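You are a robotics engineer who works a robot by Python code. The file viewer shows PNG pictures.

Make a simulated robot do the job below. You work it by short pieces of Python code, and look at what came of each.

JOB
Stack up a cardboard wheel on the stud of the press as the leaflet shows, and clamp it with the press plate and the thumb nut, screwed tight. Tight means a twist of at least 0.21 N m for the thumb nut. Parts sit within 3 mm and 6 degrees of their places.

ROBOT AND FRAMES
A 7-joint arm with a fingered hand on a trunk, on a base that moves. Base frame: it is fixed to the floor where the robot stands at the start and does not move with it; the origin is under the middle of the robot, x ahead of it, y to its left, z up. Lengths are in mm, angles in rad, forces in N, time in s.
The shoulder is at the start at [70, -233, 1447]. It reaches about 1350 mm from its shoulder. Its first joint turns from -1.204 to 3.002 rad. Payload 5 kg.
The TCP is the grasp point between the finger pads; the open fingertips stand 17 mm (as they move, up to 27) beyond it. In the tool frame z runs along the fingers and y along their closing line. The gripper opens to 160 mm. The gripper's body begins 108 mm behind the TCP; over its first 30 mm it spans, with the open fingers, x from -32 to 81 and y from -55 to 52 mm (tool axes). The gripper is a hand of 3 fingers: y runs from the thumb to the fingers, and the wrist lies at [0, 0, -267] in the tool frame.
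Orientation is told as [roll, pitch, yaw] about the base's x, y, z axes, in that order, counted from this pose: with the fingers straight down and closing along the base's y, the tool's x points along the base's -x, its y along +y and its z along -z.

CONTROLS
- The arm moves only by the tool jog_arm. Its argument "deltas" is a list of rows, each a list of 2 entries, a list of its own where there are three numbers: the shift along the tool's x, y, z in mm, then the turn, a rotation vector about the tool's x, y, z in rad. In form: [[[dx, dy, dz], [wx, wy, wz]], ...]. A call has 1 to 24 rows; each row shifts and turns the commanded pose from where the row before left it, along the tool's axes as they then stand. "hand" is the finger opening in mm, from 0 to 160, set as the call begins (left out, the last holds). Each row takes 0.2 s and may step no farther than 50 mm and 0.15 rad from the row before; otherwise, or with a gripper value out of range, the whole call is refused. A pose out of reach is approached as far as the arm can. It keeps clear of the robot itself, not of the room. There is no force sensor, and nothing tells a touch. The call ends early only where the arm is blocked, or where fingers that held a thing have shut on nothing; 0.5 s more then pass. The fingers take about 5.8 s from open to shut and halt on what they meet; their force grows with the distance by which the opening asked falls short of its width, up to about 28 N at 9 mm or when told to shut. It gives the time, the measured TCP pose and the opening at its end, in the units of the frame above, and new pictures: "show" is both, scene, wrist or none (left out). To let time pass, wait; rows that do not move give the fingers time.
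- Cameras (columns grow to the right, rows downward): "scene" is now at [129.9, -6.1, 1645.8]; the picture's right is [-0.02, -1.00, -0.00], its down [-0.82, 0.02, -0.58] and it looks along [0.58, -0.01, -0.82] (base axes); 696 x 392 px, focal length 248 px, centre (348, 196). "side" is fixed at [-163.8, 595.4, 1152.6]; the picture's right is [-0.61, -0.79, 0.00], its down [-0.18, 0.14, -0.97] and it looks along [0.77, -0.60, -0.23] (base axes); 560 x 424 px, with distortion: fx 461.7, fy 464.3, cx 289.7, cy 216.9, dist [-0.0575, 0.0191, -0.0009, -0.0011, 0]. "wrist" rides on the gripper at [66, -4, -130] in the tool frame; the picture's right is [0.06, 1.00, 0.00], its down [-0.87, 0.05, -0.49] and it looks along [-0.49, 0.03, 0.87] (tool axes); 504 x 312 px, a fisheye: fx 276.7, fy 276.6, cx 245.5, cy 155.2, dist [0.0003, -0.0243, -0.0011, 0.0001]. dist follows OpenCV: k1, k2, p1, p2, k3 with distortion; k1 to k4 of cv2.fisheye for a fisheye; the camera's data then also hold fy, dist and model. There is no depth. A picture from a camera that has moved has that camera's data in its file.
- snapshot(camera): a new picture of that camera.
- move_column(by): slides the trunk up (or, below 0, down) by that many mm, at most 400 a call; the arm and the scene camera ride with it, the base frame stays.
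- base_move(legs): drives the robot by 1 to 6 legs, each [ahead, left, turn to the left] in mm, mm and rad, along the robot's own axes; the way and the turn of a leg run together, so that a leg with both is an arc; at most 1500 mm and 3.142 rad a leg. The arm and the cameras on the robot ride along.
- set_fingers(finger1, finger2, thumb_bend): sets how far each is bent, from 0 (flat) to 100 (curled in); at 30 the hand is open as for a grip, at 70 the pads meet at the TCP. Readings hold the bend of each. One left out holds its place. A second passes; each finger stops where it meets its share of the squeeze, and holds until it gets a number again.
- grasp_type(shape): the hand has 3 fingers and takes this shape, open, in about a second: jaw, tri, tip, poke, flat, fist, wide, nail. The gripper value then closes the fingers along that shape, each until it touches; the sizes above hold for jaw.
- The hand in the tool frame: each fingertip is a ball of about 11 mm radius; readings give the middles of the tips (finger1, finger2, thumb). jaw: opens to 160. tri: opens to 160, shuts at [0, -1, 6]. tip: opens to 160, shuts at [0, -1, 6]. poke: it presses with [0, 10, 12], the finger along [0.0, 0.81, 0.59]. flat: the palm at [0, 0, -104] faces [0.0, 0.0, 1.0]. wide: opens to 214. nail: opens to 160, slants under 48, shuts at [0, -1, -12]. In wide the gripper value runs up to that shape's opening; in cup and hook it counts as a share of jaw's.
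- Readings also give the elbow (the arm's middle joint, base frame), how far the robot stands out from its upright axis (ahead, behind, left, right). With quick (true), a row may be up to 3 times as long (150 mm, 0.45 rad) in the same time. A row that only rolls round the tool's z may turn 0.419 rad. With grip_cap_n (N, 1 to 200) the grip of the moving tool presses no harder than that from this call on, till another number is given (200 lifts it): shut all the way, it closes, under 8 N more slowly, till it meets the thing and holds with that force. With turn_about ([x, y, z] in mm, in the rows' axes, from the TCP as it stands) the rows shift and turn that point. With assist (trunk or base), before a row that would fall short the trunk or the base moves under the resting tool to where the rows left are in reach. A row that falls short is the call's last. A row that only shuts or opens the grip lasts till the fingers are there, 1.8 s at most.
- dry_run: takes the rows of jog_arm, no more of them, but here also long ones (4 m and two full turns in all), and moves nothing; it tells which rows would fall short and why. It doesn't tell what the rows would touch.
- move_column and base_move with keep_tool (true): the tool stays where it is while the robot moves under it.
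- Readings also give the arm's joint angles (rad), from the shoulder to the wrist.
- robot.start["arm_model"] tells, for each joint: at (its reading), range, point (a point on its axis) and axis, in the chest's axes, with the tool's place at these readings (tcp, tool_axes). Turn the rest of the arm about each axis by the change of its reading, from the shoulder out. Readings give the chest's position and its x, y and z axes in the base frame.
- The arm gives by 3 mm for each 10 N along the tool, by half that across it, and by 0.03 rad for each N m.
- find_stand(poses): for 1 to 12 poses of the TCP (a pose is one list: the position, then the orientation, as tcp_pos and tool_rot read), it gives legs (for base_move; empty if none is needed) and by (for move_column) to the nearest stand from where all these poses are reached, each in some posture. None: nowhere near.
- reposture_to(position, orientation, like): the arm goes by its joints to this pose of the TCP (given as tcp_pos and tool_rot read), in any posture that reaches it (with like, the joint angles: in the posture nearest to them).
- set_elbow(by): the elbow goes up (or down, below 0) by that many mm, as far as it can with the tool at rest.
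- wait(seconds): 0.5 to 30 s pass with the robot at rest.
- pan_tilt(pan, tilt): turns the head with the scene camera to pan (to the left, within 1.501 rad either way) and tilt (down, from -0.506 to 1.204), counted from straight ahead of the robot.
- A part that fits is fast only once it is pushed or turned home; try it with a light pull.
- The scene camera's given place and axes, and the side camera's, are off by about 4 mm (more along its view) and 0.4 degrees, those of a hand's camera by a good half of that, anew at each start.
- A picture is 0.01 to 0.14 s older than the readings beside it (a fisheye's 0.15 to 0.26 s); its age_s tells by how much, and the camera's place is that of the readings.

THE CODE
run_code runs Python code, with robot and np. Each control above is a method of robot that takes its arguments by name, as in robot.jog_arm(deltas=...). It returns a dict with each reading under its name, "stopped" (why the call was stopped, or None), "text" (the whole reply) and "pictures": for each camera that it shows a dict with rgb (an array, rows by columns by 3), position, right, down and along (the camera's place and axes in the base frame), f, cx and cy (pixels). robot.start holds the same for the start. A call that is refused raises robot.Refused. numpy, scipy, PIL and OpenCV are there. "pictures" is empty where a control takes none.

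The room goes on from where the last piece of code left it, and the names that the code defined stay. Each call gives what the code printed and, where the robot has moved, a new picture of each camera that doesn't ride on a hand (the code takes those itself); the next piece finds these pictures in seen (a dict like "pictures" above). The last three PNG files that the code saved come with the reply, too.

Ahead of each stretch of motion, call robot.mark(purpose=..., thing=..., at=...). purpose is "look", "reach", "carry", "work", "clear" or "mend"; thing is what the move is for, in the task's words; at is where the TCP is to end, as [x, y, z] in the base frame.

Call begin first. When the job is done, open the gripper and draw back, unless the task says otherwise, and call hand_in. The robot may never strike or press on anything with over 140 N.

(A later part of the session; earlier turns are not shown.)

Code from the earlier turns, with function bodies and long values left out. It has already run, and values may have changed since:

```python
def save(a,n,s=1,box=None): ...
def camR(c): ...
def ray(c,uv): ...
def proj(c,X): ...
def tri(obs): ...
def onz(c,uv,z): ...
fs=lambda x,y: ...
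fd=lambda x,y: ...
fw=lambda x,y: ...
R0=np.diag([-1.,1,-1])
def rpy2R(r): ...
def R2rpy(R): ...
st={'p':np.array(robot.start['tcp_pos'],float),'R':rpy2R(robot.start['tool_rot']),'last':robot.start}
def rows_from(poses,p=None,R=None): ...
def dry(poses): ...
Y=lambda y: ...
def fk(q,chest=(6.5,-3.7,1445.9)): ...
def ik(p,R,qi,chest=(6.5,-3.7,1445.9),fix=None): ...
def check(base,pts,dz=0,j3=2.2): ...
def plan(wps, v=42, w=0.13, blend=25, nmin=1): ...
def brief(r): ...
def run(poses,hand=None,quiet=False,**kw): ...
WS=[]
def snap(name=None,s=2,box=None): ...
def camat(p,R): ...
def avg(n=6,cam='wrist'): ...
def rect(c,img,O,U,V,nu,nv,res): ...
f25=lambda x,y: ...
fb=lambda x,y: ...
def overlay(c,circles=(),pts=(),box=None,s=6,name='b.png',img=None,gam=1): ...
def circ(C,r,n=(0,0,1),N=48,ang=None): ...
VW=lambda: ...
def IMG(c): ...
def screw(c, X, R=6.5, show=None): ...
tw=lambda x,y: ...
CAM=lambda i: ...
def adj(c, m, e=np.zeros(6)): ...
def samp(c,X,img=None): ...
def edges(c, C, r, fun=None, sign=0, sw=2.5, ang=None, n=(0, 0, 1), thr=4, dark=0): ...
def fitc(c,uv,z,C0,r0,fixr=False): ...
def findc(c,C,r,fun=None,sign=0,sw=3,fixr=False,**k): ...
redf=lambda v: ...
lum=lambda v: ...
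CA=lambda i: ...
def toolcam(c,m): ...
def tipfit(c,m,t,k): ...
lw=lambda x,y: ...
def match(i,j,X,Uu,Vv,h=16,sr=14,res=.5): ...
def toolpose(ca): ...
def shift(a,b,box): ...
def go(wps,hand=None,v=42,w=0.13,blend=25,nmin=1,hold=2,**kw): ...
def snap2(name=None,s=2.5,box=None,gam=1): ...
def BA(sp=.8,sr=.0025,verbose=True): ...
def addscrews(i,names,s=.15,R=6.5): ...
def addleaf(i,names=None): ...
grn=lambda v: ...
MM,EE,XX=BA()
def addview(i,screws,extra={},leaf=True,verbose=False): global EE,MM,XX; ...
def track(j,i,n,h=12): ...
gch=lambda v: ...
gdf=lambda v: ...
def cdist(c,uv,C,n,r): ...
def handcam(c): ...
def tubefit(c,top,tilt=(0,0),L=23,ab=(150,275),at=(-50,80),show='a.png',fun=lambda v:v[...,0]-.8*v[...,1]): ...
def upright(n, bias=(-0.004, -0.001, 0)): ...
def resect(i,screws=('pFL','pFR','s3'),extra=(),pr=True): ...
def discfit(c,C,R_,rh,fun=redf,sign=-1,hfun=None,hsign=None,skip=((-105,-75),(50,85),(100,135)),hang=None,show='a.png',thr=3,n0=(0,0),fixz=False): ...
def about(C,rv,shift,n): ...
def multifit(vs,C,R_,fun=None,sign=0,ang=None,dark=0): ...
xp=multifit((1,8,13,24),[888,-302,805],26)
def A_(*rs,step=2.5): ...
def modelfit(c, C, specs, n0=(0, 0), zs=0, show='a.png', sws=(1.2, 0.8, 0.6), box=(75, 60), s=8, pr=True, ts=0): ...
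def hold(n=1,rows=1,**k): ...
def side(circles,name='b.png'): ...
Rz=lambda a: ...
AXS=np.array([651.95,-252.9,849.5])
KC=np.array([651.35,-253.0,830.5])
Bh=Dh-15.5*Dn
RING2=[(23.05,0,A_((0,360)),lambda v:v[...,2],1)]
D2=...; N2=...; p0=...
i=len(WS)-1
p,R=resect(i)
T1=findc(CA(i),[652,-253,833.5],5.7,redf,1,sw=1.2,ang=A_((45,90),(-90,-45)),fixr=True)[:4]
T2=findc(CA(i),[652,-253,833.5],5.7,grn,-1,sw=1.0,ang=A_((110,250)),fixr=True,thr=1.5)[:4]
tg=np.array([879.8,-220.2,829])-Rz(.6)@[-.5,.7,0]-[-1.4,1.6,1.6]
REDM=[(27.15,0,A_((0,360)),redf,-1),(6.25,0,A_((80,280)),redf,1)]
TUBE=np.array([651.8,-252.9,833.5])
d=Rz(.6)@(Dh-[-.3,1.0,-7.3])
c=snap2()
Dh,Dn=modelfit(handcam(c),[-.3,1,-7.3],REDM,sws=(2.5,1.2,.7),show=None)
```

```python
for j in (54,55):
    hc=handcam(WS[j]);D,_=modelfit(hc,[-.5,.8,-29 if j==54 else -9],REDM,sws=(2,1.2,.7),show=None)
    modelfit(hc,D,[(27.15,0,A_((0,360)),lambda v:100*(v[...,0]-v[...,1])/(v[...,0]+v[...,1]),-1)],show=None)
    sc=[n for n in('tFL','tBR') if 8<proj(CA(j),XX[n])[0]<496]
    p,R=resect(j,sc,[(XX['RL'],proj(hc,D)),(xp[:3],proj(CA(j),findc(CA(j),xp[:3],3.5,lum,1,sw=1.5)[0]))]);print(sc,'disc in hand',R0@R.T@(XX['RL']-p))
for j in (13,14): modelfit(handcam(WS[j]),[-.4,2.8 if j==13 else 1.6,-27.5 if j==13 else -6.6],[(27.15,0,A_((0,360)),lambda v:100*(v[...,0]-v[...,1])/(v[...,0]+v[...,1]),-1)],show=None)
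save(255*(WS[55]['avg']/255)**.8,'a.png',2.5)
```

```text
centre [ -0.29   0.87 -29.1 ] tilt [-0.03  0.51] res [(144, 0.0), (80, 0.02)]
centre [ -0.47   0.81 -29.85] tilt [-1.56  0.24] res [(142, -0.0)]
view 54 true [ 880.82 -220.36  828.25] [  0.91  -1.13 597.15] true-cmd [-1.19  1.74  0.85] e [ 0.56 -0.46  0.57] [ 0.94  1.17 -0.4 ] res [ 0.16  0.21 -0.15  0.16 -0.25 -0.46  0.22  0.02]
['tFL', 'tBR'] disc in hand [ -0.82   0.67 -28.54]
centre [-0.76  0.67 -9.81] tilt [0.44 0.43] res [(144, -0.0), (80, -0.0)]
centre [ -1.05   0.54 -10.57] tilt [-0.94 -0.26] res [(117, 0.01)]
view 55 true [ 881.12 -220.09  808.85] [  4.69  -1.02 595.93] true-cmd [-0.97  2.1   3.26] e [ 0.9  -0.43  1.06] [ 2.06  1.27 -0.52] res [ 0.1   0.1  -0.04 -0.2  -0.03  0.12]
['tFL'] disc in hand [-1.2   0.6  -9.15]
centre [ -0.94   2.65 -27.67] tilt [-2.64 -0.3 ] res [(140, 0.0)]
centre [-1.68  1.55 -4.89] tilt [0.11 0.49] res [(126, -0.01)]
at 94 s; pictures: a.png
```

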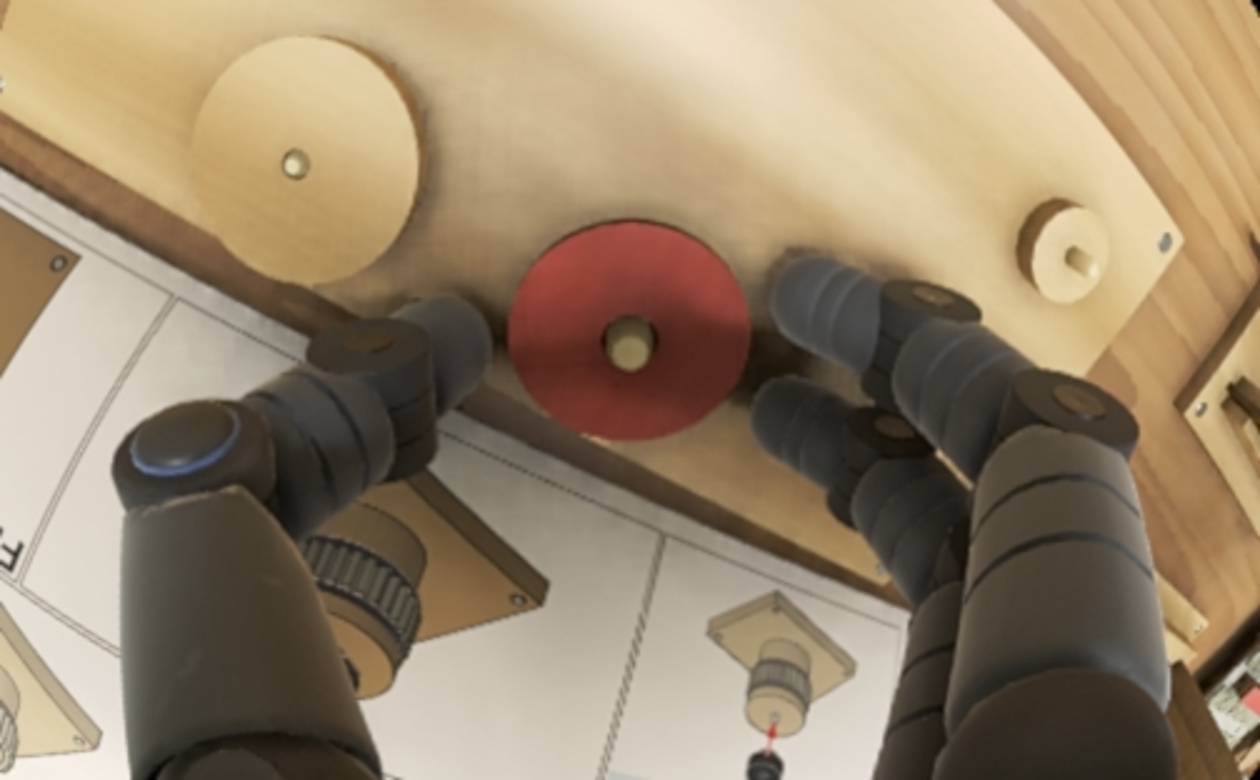

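```python
r=run([(st['p']+Rz(.6)@[-.5,0,-1.4],st['R'])]*4,hand=0,grip_cap_n=10)
REDH=[(27.15,0,A_((-75,48),(85,100),(135,255)),redf,-1),(6.25,0,A_((80,280)),redf,1)]
c=snap2();Dh,Dn=modelfit(handcam(c),[-.6,.7,-8],REDH,sws=(2,1.2,.7),show='b.png')
robot.mark(purpose='carry',thing='second red disc',at=[652.3,-254,842])
r=go([(st['p']+[0,0,22],None)],v=10,hold=1)
c=snap2();Dh,Dn=modelfit(handcam(c),Dh,REDH,sws=(2,1.2,.7))
```

```text
t 95.6 tcp [879.0, -220.0, 807.7] [0.001, -0.002, 0.598] open 46.7 tips [[15.1, 35.3, 6.1], [-14.9, 32.9, 6.5], [-0.4, -34.7, 4.8]] stop None | cmd [ 881.68 -222.47  804.2 ] [0.0, 0.0, 0.6] q [1.504, 0.185, 2.136, 1.244, 1.021, 0.101, 1.318]
wrist pic 56 [ 829.1 -259.4  938.7]
centre [-0.68  1.72 -7.2 ] tilt [0.47 0.23] res [(103, 0.01), (80, -0.01)]
t 96.8 tcp [879.8, -219.4, 827.2] [0.001, -0.002, 0.6] open 46.1 tips [[15.4, 34.1, 7.2], [-14.9, 32.9, 6.5], [0.1, -34.0, 4.1]] stop None | cmd [ 881.68 -222.47  826.2 ] [0.0, 0.0, 0.6] q [1.531, 0.175, 2.119, 1.274, 1.037, 0.106, 1.306]
wrist pic 57 [ 829.3 -260.3  958.2]
centre [-0.74  1.96 -7.01] tilt [0.84 1.  ] res [(101, 0.02), (80, -0.07)]
at 97 s; pictures: scene, side, b.png, a.png
```

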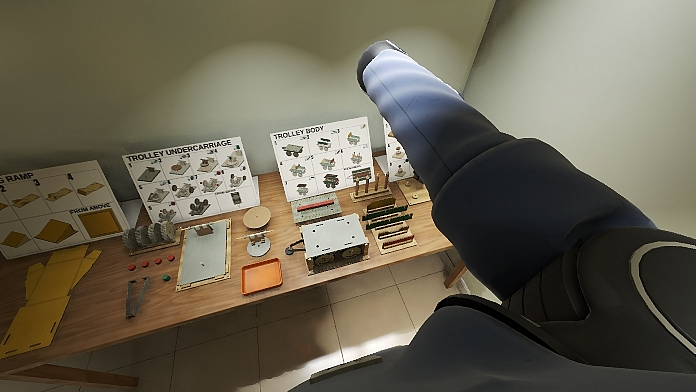

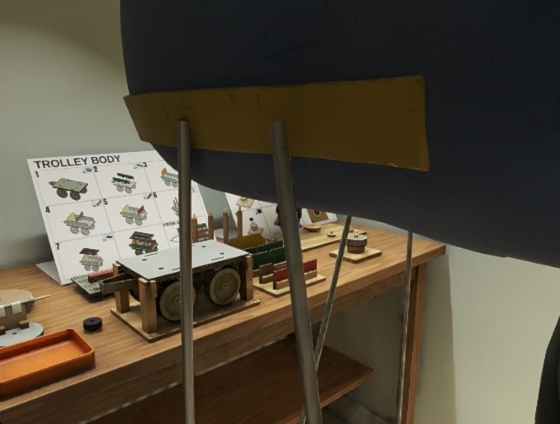

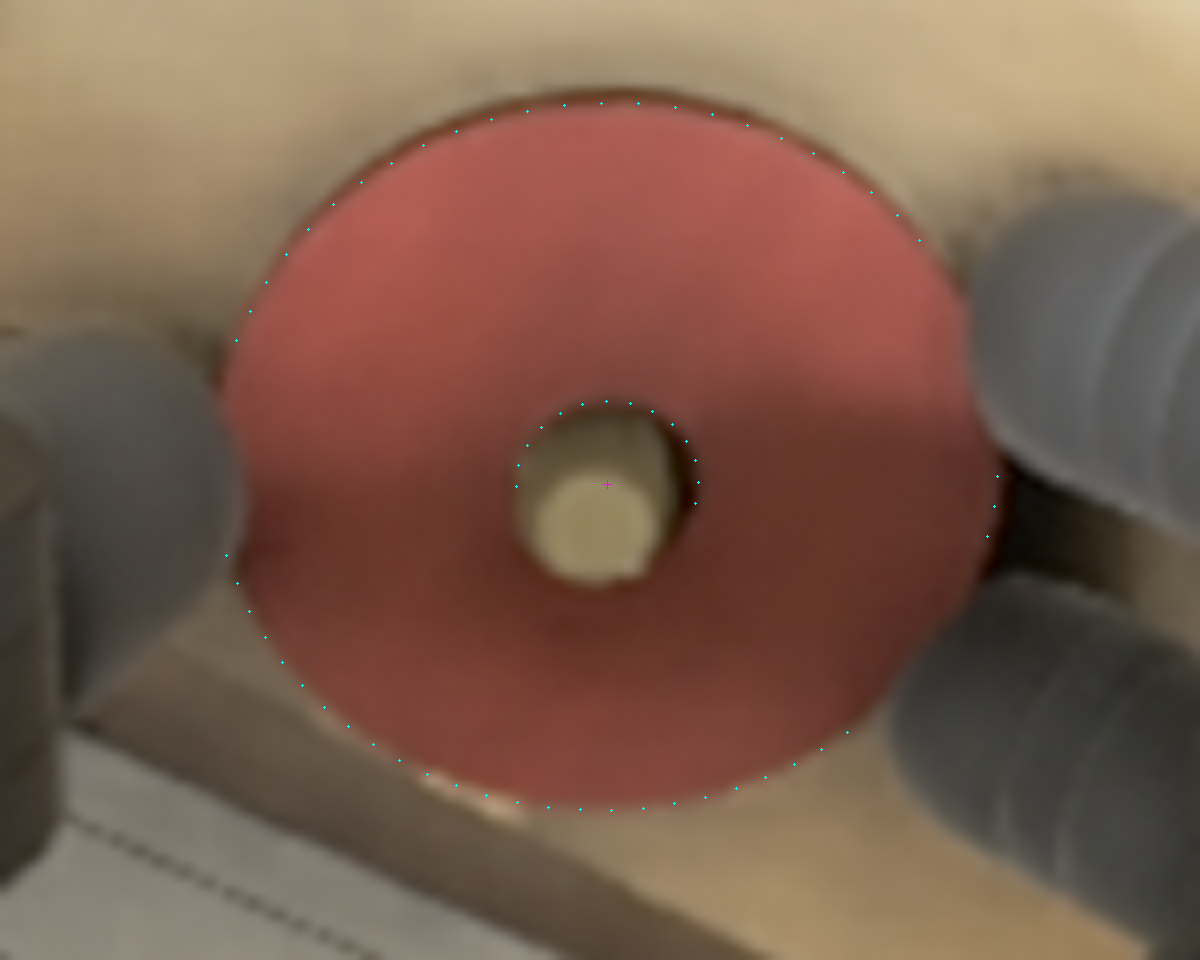

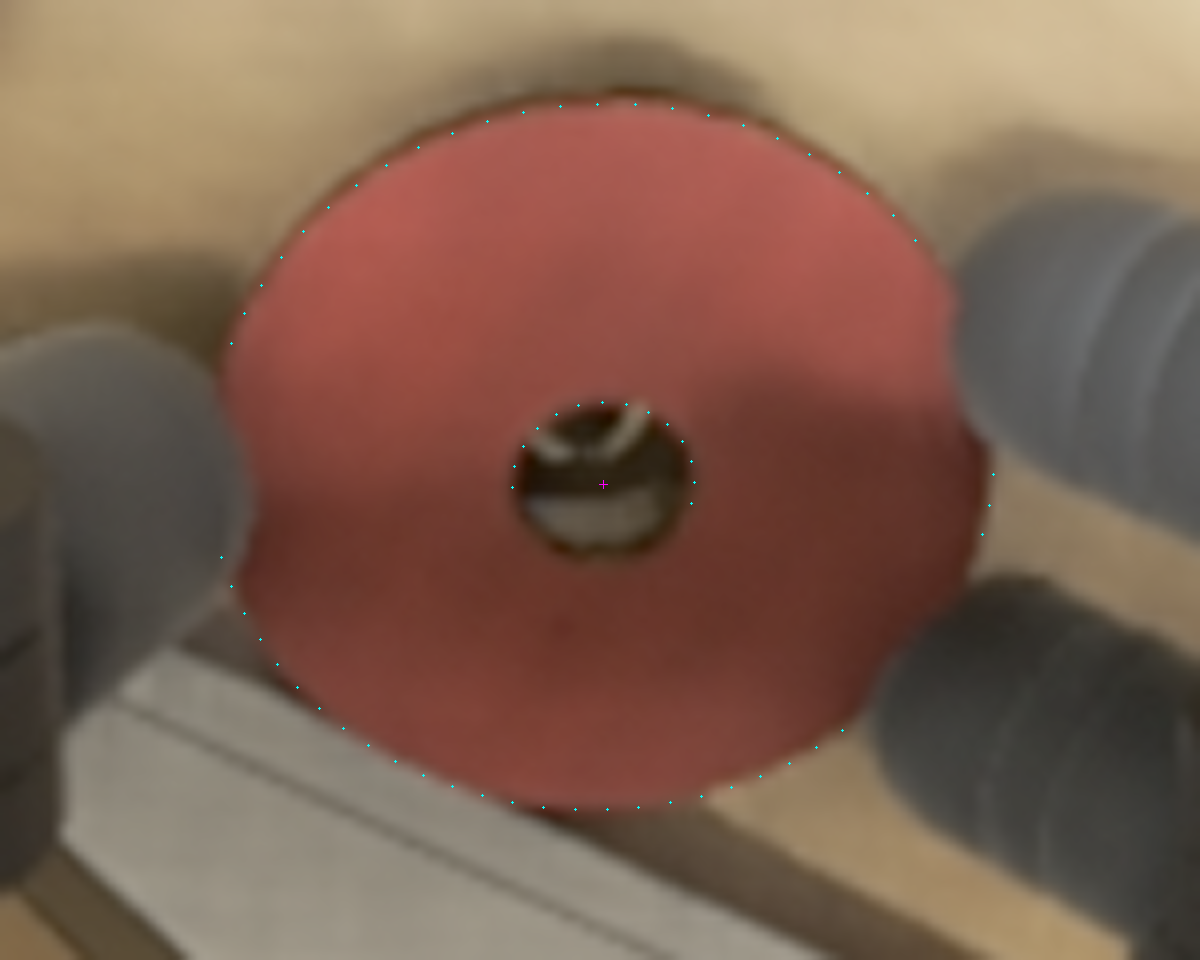

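```python
Rc=rpy2R([.010,-.008,0]);Dn=np.array([.011,.011,1]);Bh=Dh-3.5*Dn
OFFP=np.array([-1.3,1.5,1.7])
tg=TUBE+[0,0,2.2]-Rc@R0@Bh-OFFP
pl=plan([([860,-226,862],Y(.55)),(tg+[14,2,31],Rc),(tg+[0,0,19],Rc)],v=35,blend=12)
pl+=[(tg+[0,0,z],Rc) for z in (16,11,5.5,1.5,0,0,0)]
r=run(pl)
c=snap2();i=len(WS)-1;p,R=resect(i)
REDH2=[REDH[0],(6.25,0,A_((70,290)),lambda v:v[...,0],1)]
modelfit(handcam(c),Dh,REDH2,show='b.png')
err=p+R@R0@Bh-TUBE;print('disc-tube',err)
overlay(CA(i),[circ(TUBE,5.65,N=24),circ(AXS,3,N=12)],[],(220,115,285,180),12,'a.png',gam=.5);
```

```text
t 100.3 tcp [652.0, -253.7, 845.7] [0.012, -0.004, 0.001] open 46.1 tips [[15.4, 34.1, 7.2], [-14.9, 32.9, 6.5], [0.1, -34.0, 4.1]] stop None | cmd [ 653.79 -256.43  844.49] [0.01, -0.008, -0.0] q [1.609, 0.188, 2.143, 1.813, 1.007, -0.103, 1.429]
wrist pic 58 [ 586.2 -259.2  976.3]
view 58 true [ 652.18 -254.68  846.55] [12.6  -4.1   2.28] true-cmd [-1.61  1.75  2.06] e [-0.24 -0.87  0.22] [1.85 1.37 0.46] res [-0.14 -0.02  0.05  0.01  0.13 -0.01]
centre [-0.79  1.85 -5.9 ] tilt [-4.4   6.31] res [(55, 0.03), (88, -0.02)]
disc-tube [-0.36  0.28  2.57]
at 100 s; pictures: scene, side, b.png, a.png
```

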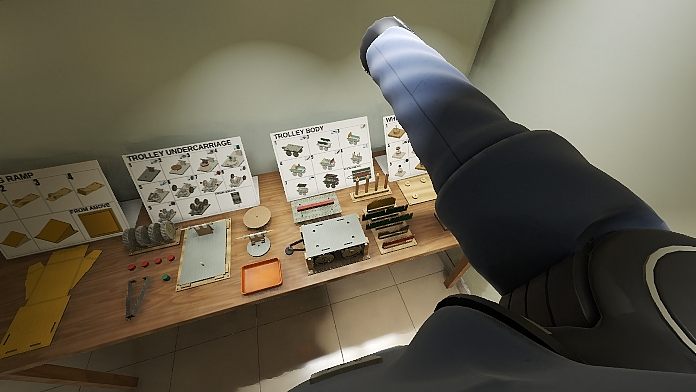

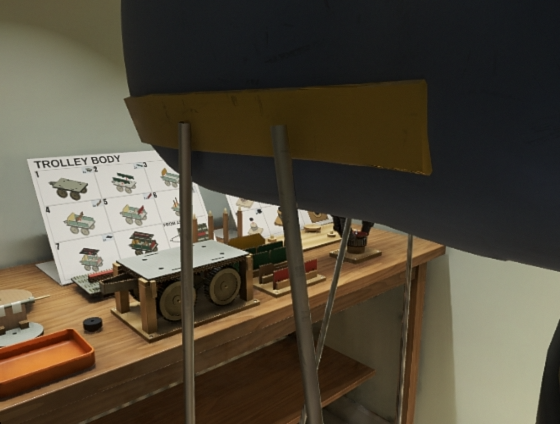

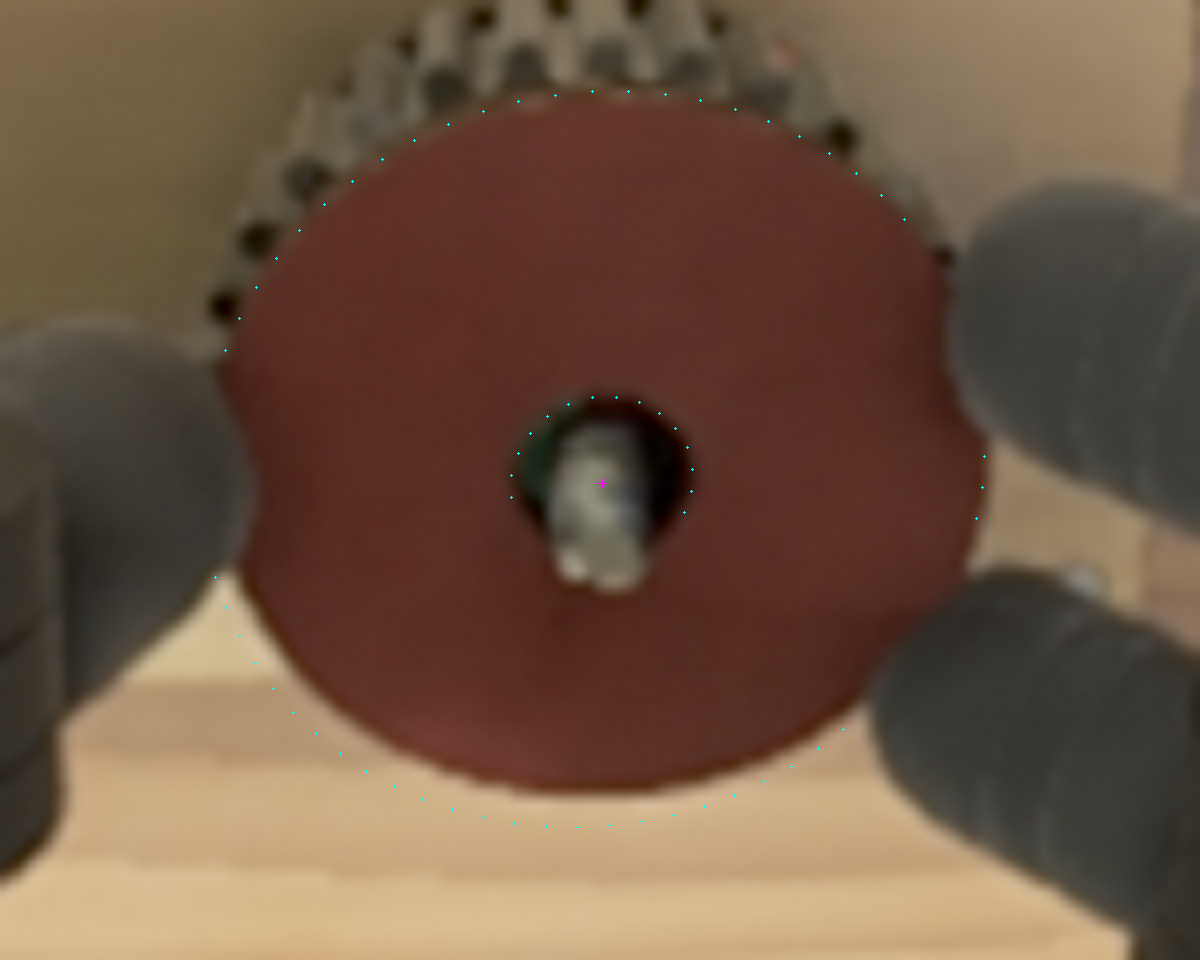

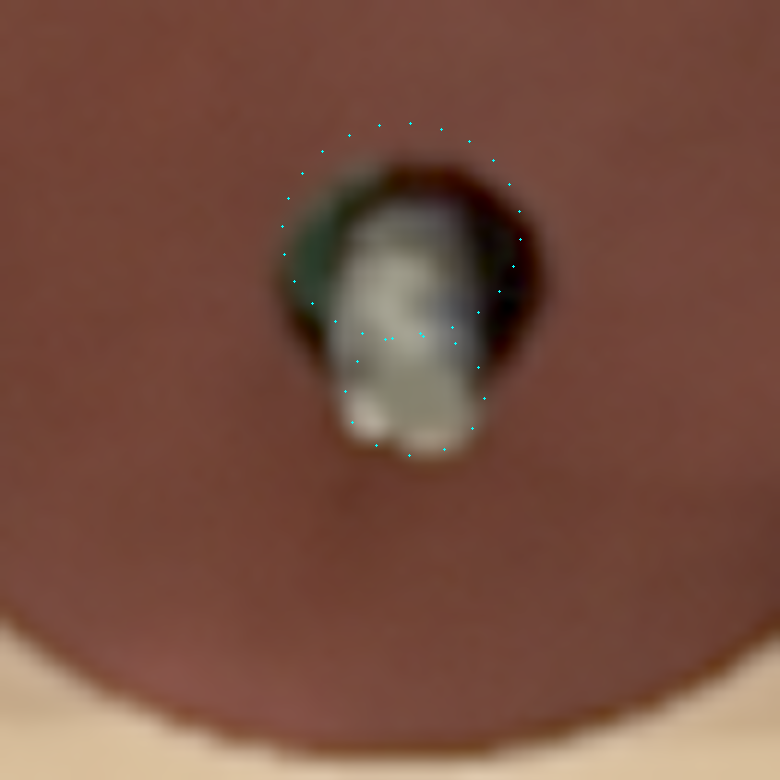

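```python
REDH2=[(27.15,0,A_((135,255)),redf,-1),(26.95,0,A_((-75,45),(85,97)),grn,1),(6.25,0,A_((70,290)),lambda v:v[...,0],1)]
for j in (57,58): D2,N2=modelfit(handcam(WS[j]),Dh,REDH2,show=None,sws=(1.8,1,.7))
r=run([(st['p']+[.3,-.3,-2.0],st['R'])]*3)
c=snap2();i=len(WS)-1;p,R=resect(i)
modelfit(handcam(c),Dh,REDH2,show='b.png',sws=(1.8,1,.7))
err=p+R@R0@Bh-TUBE;print('disc-tube',err)
overlay(CA(i),[circ(TUBE,5.65,N=24),circ(AXS,3,N=12)],[],(220,115,285,180),12,'a.png',gam=.5);
```

```text
centre [-0.96  1.91 -6.32] tilt [1.28 1.18] res [(48, 0.04), (34, -0.04), (88, -0.1)]
centre [-1.01  1.9  -6.26] tilt [1.59 0.88] res [(48, 0.1), (51, -0.02), (86, -0.12)]
t 101.0 tcp [652.2, -254.4, 844.8] [0.012, -0.004, 0.001] open 46.1 tips [[15.4, 34.1, 7.2], [-14.9, 32.9, 6.5], [0.1, -34.0, 4.1]] stop None | cmd [ 654.09 -256.73  842.49] [0.01, -0.008, -0.0] q [1.606, 0.188, 2.145, 1.81, 1.005, -0.105, 1.433]
wrist pic 59 [ 586.2 -259.3  973.8]
view 59 true [ 652.69 -254.2   844.49] [13.32 -4.45  2.72] true-cmd [-1.4   2.53  2.  ] e [ 0.23 -0.42  0.63] [3.08 0.61 0.55] res [-0.14 -0.06  0.05  0.05  0.15  0.01]
centre [-1.02  1.92 -6.2 ] tilt [1.66 0.97] res [(48, 0.16), (51, -0.04), (88, -0.15)]
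disc-tube [0.15 0.76 0.51]
at 101 s; pictures: scene, side, b.png, a.png
```

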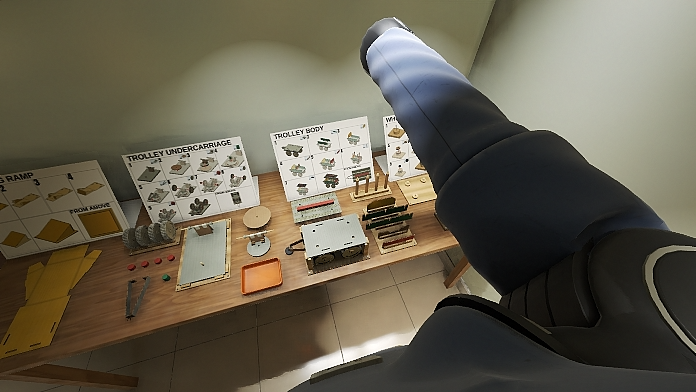

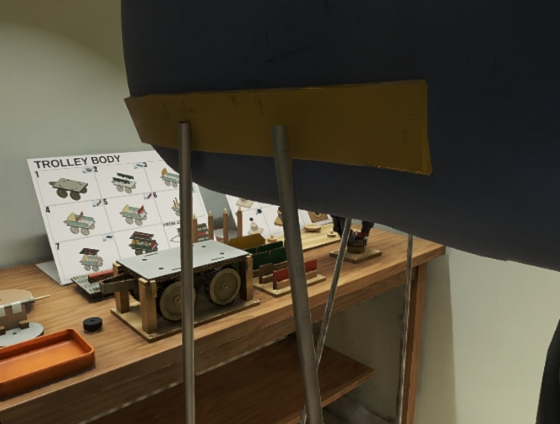

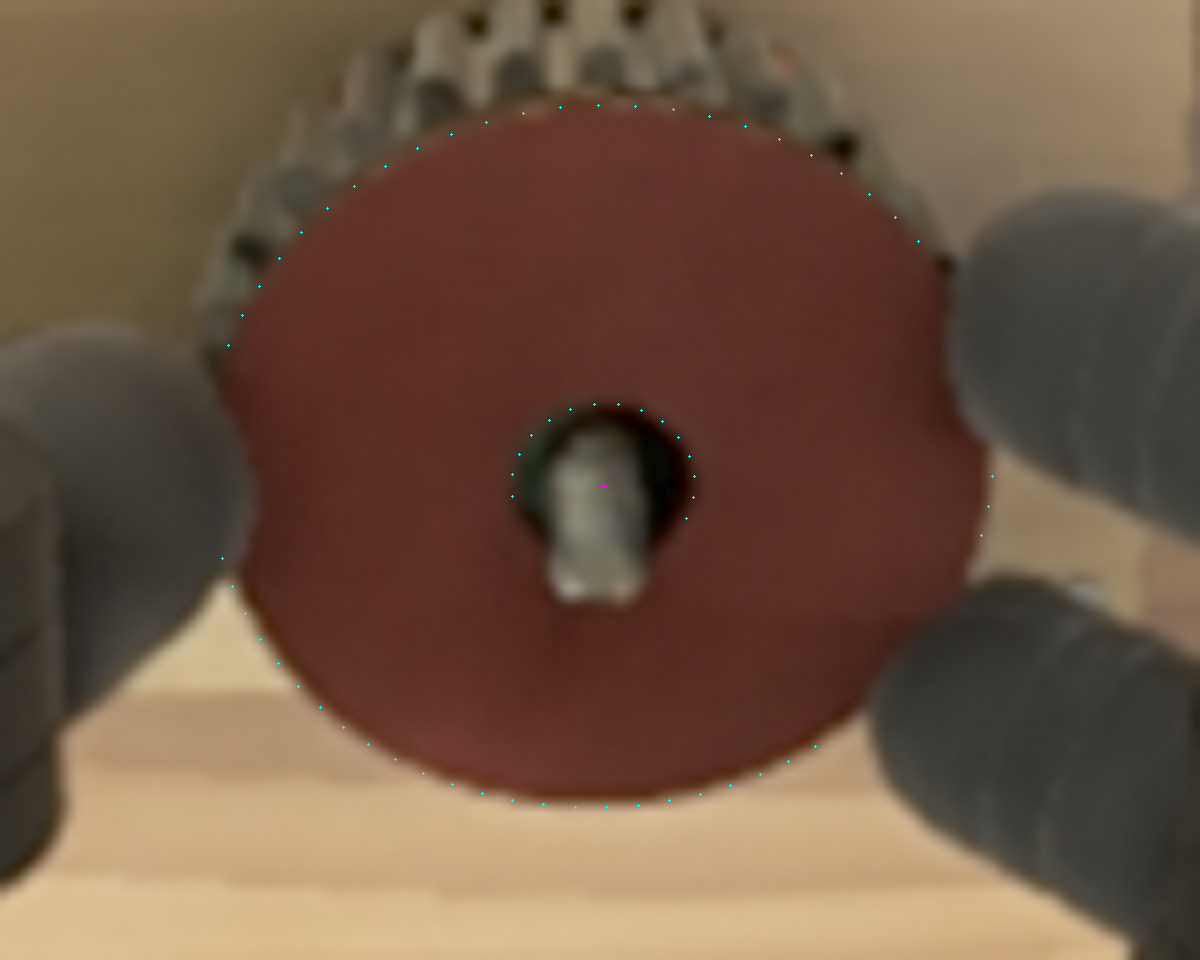

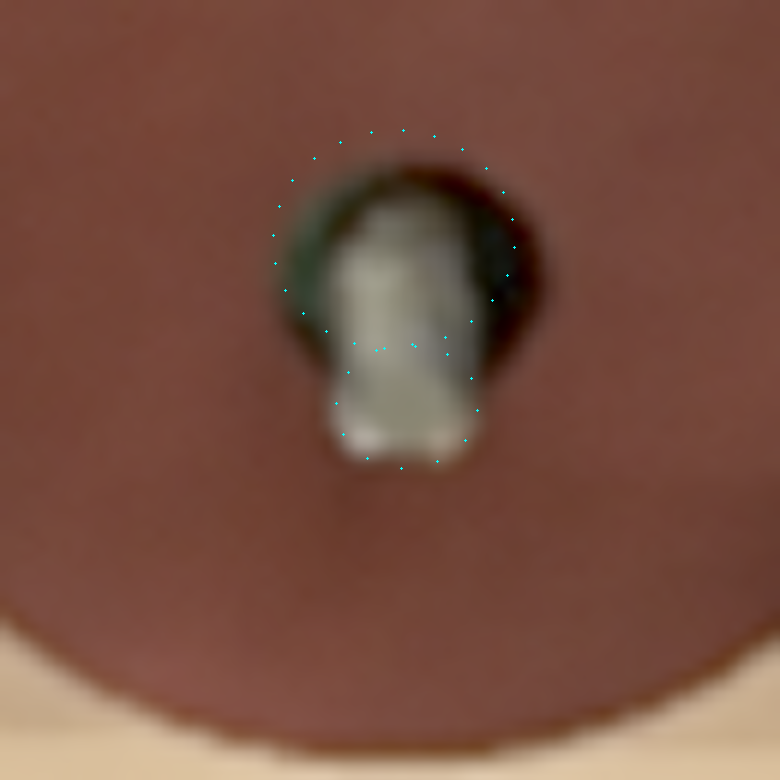

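```python
Dh=np.array([-.9,1.92,-6.6]);Bh=Dh-3.5*Dn
r=run([(st['p']+[.05,-.55,-.9],st['R'])]*3)
c=snap2();i=len(WS)-1;p,R=resect(i)
modelfit(handcam(c),Dh,REDH2,show=None,sws=(1.8,1,.7))
err=p+R@R0@Bh-TUBE;print('disc-tube',err)
if np.hypot(*err[:2])<.45:
    p0=st['p']-np.r_[err[:2]*.6,0]
    r=run([(p0-[0,0,z],st['R']) for z in (1,2.2,2.2,2.2)])
    c=snap2();i=len(WS)-1;p,R=resect(i)
    modelfit(handcam(c),Dh,REDH2,show='b.png',sws=(1.8,1,.7))
    err=p+R@R0@Bh-TUBE;print('disc-tube',err)
overlay(CA(i),[circ(TUBE,5.65,N=24),circ(AXS,3,N=12)],[],(220,115,285,180),12,'a.png',gam=.5);
```

```text
t 101.7 tcp [652.3, -254.8, 844.4] [0.012, -0.004, 0.001] open 46.1 tips [[15.4, 34.1, 7.2], [-14.9, 32.9, 6.5], [0.1, -34.0, 4.1]] stop None | cmd [ 654.14 -257.28  841.59] [0.01, -0.008, -0.0] q [1.606, 0.19, 2.147, 1.808, 1.005, -0.105, 1.433]
wrist pic 60 [ 586.3 -259.7  973.4]
view 60 true [ 652.95 -255.02  843.91] [11.97 -4.79  3.04] true-cmd [-1.19  2.26  2.32] e [ 0.35 -0.68  0.44] [1.36 0.18 0.93] res [-0.08  0.05  0.02  0.    0.09 -0.05]
centre [-1.01  1.99 -6.31] tilt [1.47 1.14] res [(48, 0.11), (52, -0.05), (88, -0.1)]
disc-tube [ 0.26 -0.12  0.33]
t 102.6 tcp [652.7, -254.3, 843.4] [0.015, -0.003, 0.002] open 46.4 tips [[15.4, 34.1, 7.2], [-14.9, 32.9, 6.5], [0.1, -34.0, 4.1]] stop None | cmd [ 653.99 -257.21  839.39] [0.01, -0.008, -0.0] q [1.602, 0.192, 2.147, 1.803, 1.007, -0.103, 1.435]
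wrist pic 61 [ 587.2 -259.3  972.8]
view 61 true [ 652.8  -255.37  843.  ] [14.04 -3.42  2.87] true-cmd [-1.19  1.84  3.61] e [-0.53 -1.68  0.21] [1.82 1.95 1.15] res [-0.19  0.05  0.06 -0.03  0.17 -0.07]
centre [-1.17  2.08 -5.98] tilt [1.71 1.15] res [(48, 0.11), (52, -0.04), (88, -0.11)]
disc-tube [ 0.09 -0.45 -0.58]
at 103 s; pictures: scene, side, b.png, a.png
```

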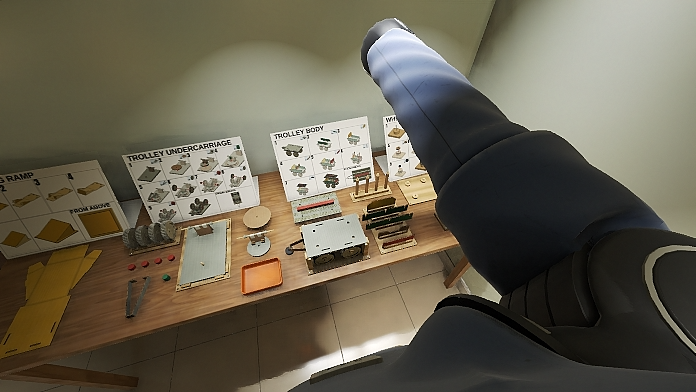

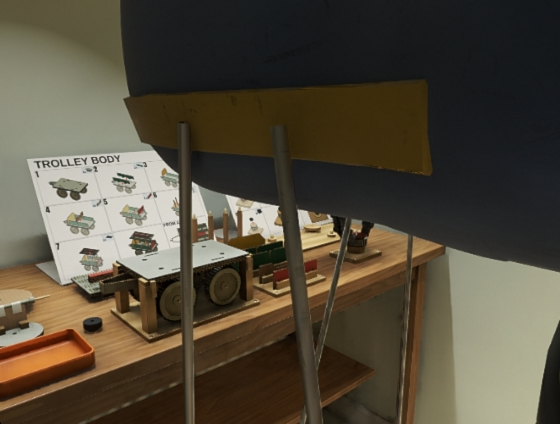

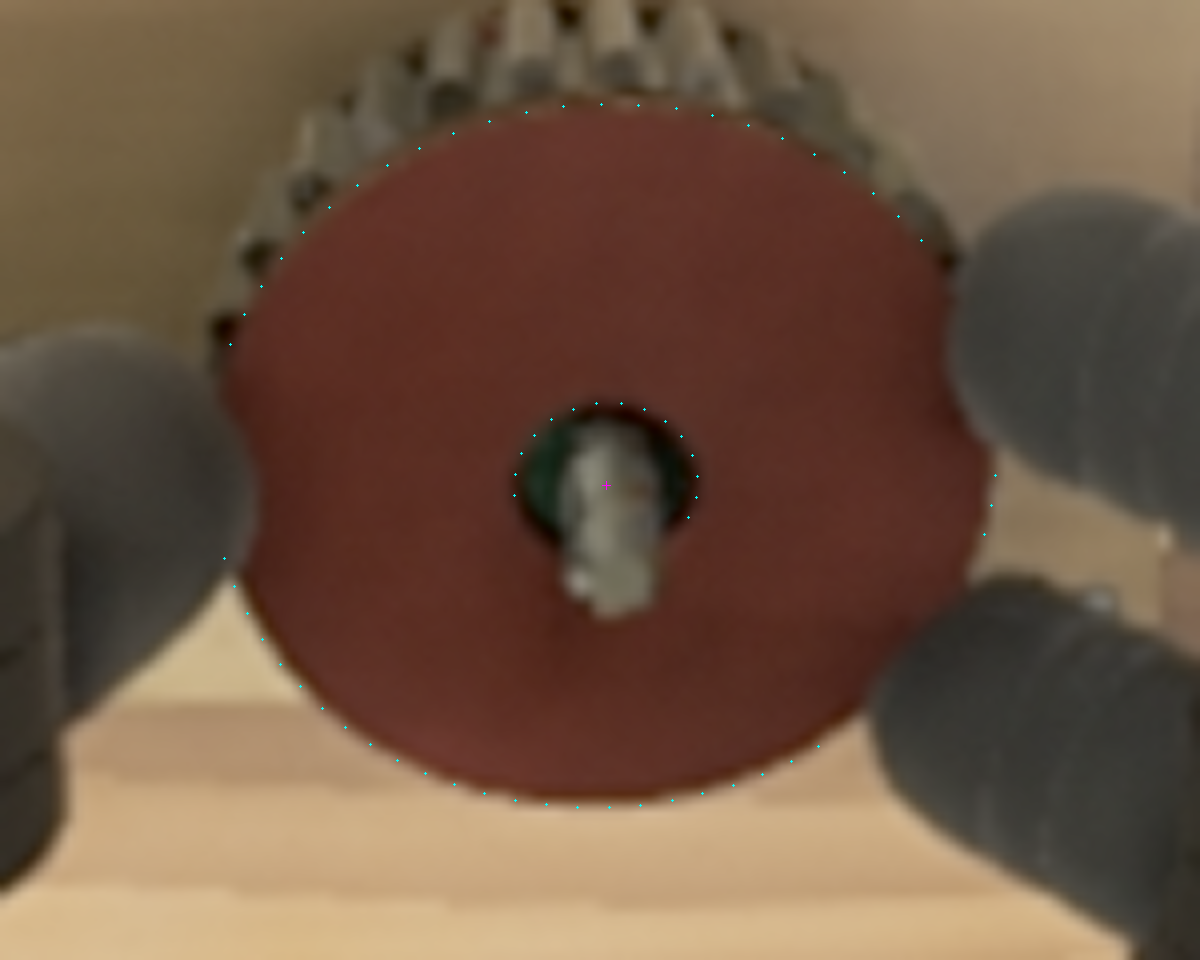

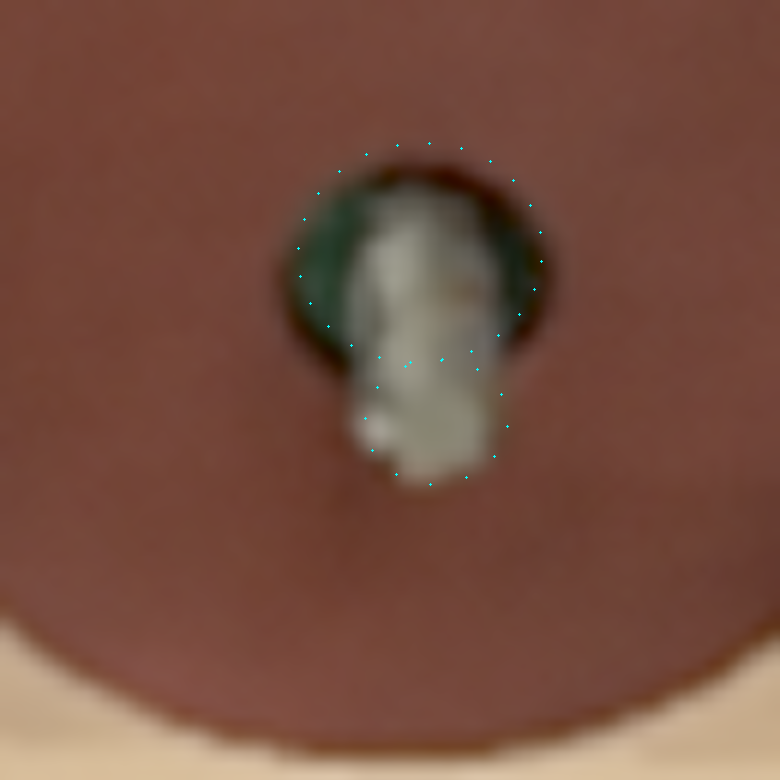

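```python
robot.mark(purpose='clear',thing='second red disc',at=[652.8,-255,841.5])
r=run([(st['p'],st['R'])]*2,hand=60)
c=snap2();i=len(WS)-1;p,R=resect(i)
REDW=[(27.15,0,A_((100,260)),redf,-1),(26.95,0,A_((-85,85)),grn,1),(6.25,0,A_((70,290)),lambda v:v[...,0],1)]
Dw,Nw=modelfit(CA(i),[651.8,-253,834.5],REDW,show='b.png',sws=(2.5,1.2,.7))
overlay(CA(i),[circ(TUBE,5.65,N=24),circ(AXS,3,N=12)],[],(220,115,285,180),12,'a.png',gam=.5);
side([circ(Dw,27.15,Nw)],'c.png')
```

```text
t 104.0 tcp [652.7, -254.3, 840.2] [0.012, -0.003, 0.001] open 60.5 tips [[15.0, 41.1, 6.7], [-14.9, 40.5, 5.6], [-1.0, -42.3, 4.0]] stop None | cmd [ 653.99 -257.21  839.39] [0.01, -0.008, -0.0] q [1.602, 0.192, 2.149, 1.805, 1.004, -0.106, 1.435]
wrist pic 62 [ 585.6 -259.8  970.5]
view 62 true [ 652.85 -255.84  841.27] [12.86 -3.26  2.39] true-cmd [-1.14  1.37  1.88] e [ 1.14 -1.47  0.79] [ 2.18 -0.35  0.29] res [-0.16 -0.06  0.04  0.07  0.17  0.02]
centre [ 652.04 -253.49  834.72] tilt [0.56 0.01] res [(64, 0.04), (66, -0.02), (88, -0.06)]
at 104 s; pictures: scene, side, b.png, a.png, c.png
```

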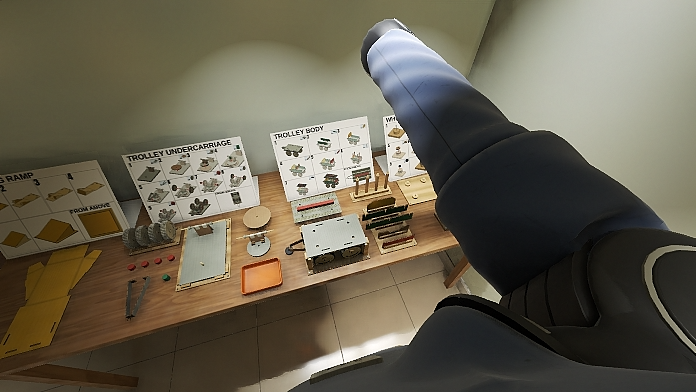

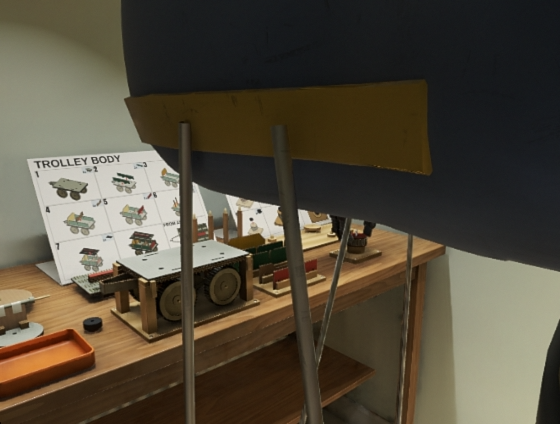

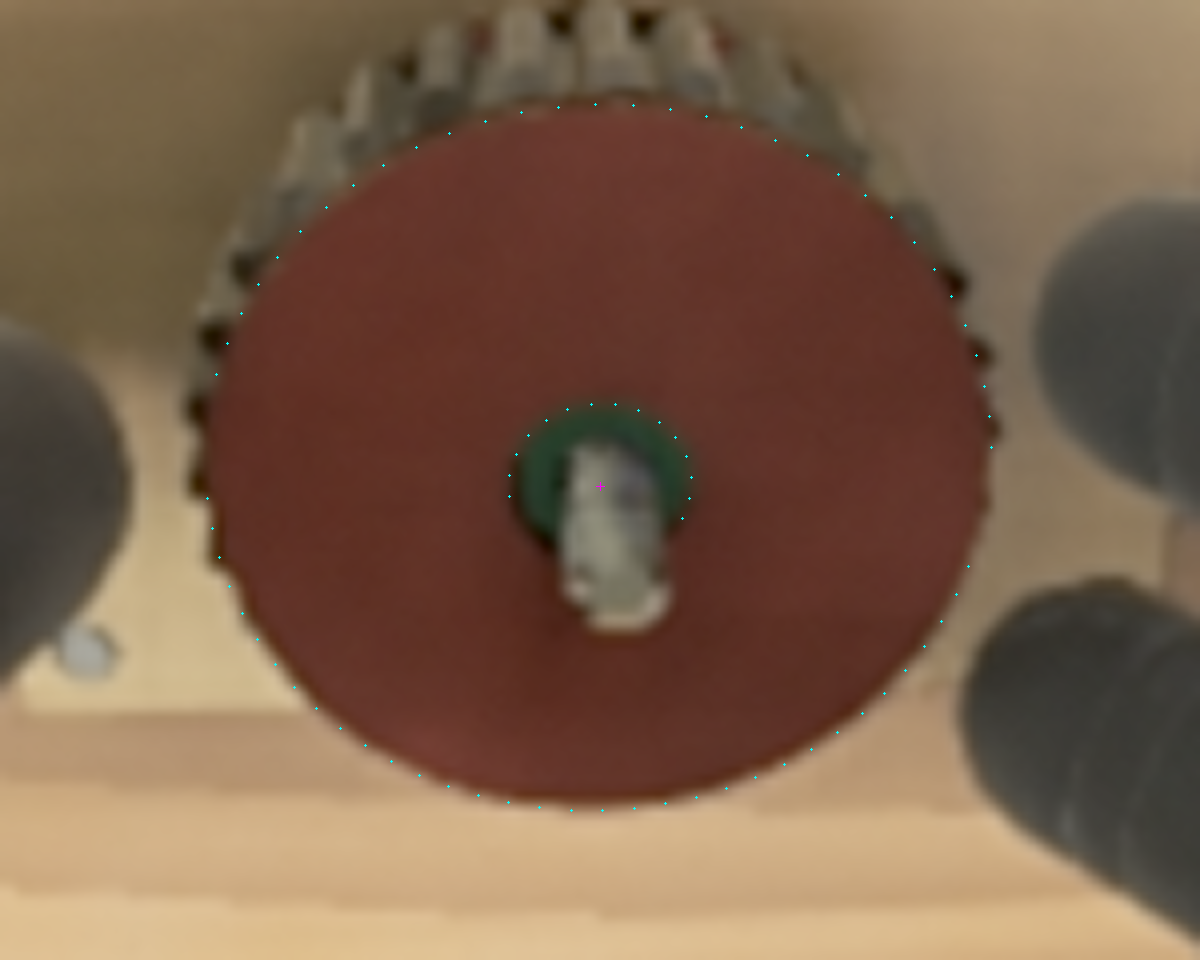

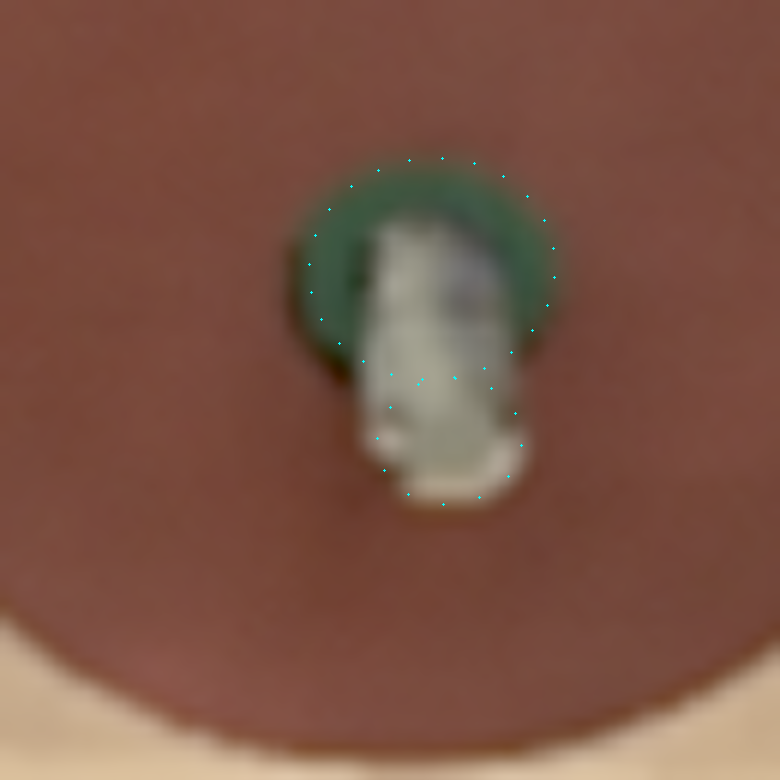

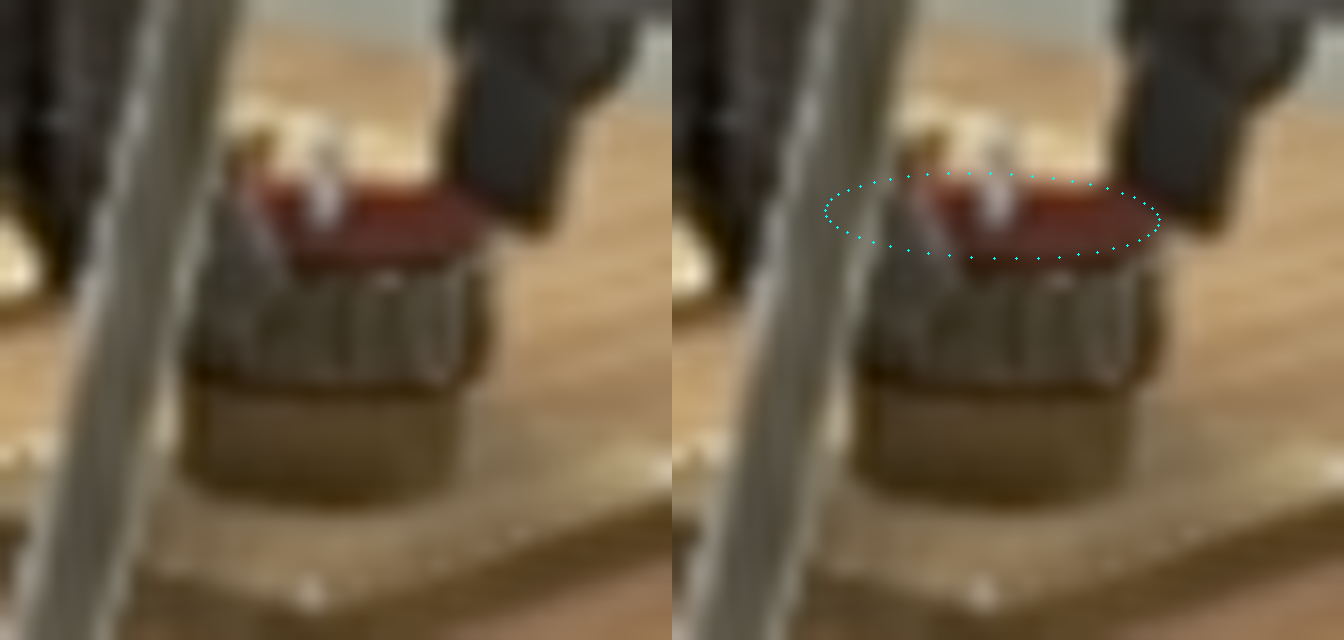

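```python
robot.mark(purpose='reach',thing='press plate',at=[888.2,-303.5,810])
tg=np.array([887.65,-301.8,829])-Rz(.05)@[-.5,1.7,0]-[-1.3,1.6,1.3]
r=go([(st['p']+[0,0,40],None),(tg+[-40,8,34],Y(.05)),(tg,Y(.05))],v=38,blend=15)
c=snap2('c.png',2,gam=.8);i=len(WS)-1
xp=multifit((13,24,54,55,8),xp[:3],27.1)
for j in (54,55): print(findc(CA(j),xp[:3],27.1,sw=1.2,thr=1.5)[:4],findc(CA(j),xp[:3],3.5,lum,1,sw=1)[:4])
PL=[(27.1,0,A_((120,240)),grn,-1),(27.1,0,A_((-120,120)),None,0),(3.5,0,A_((70,290)),grn,1)]
Dh,Dn=modelfit(handcam(c),[-.5,1.7,-25],PL,sws=(2,1.2,.7))
```

```text
t 106.7 tcp [887.3, -302.9, 830.9] [0.0, 0.0, 0.05] open 60.5 tips [[15.0, 41.1, 6.7], [-14.9, 40.5, 5.6], [-1.0, -42.3, 4.0]] stop None | cmd [ 889.53 -305.07  827.7 ] [0.0, 0.0, 0.05] q [1.553, 0.344, 2.203, 1.141, 0.979, 0.227, 1.782]
wrist pic 63 [ 822.5 -309.4  960.2]
[ 887.61 -301.8   804.19   27.1 ] 0.155
(array([ 887.58, -301.8 ,  804.19]), np.float64(27.145896957182046), 107, 0.08281665841690611) (array([ 887.72, -301.9 ,  804.19]), np.float64(3.481772699680425), 120, 0.044154488979594175)
(array([ 887.46, -301.69,  804.19]), np.float64(26.9808258807618), 108, 0.045235397896503216) (array([ 887.58, -301.79,  804.19]), np.float64(3.447518927734499), 120, 0.06583132886272014)
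centre [ -1.06   1.14 -25.73] tilt [-0.54 -0.28] res [(48, 0.14), (92, -0.06), (88, -0.13)]
at 107 s; pictures: scene, side, c.png, a.png
```

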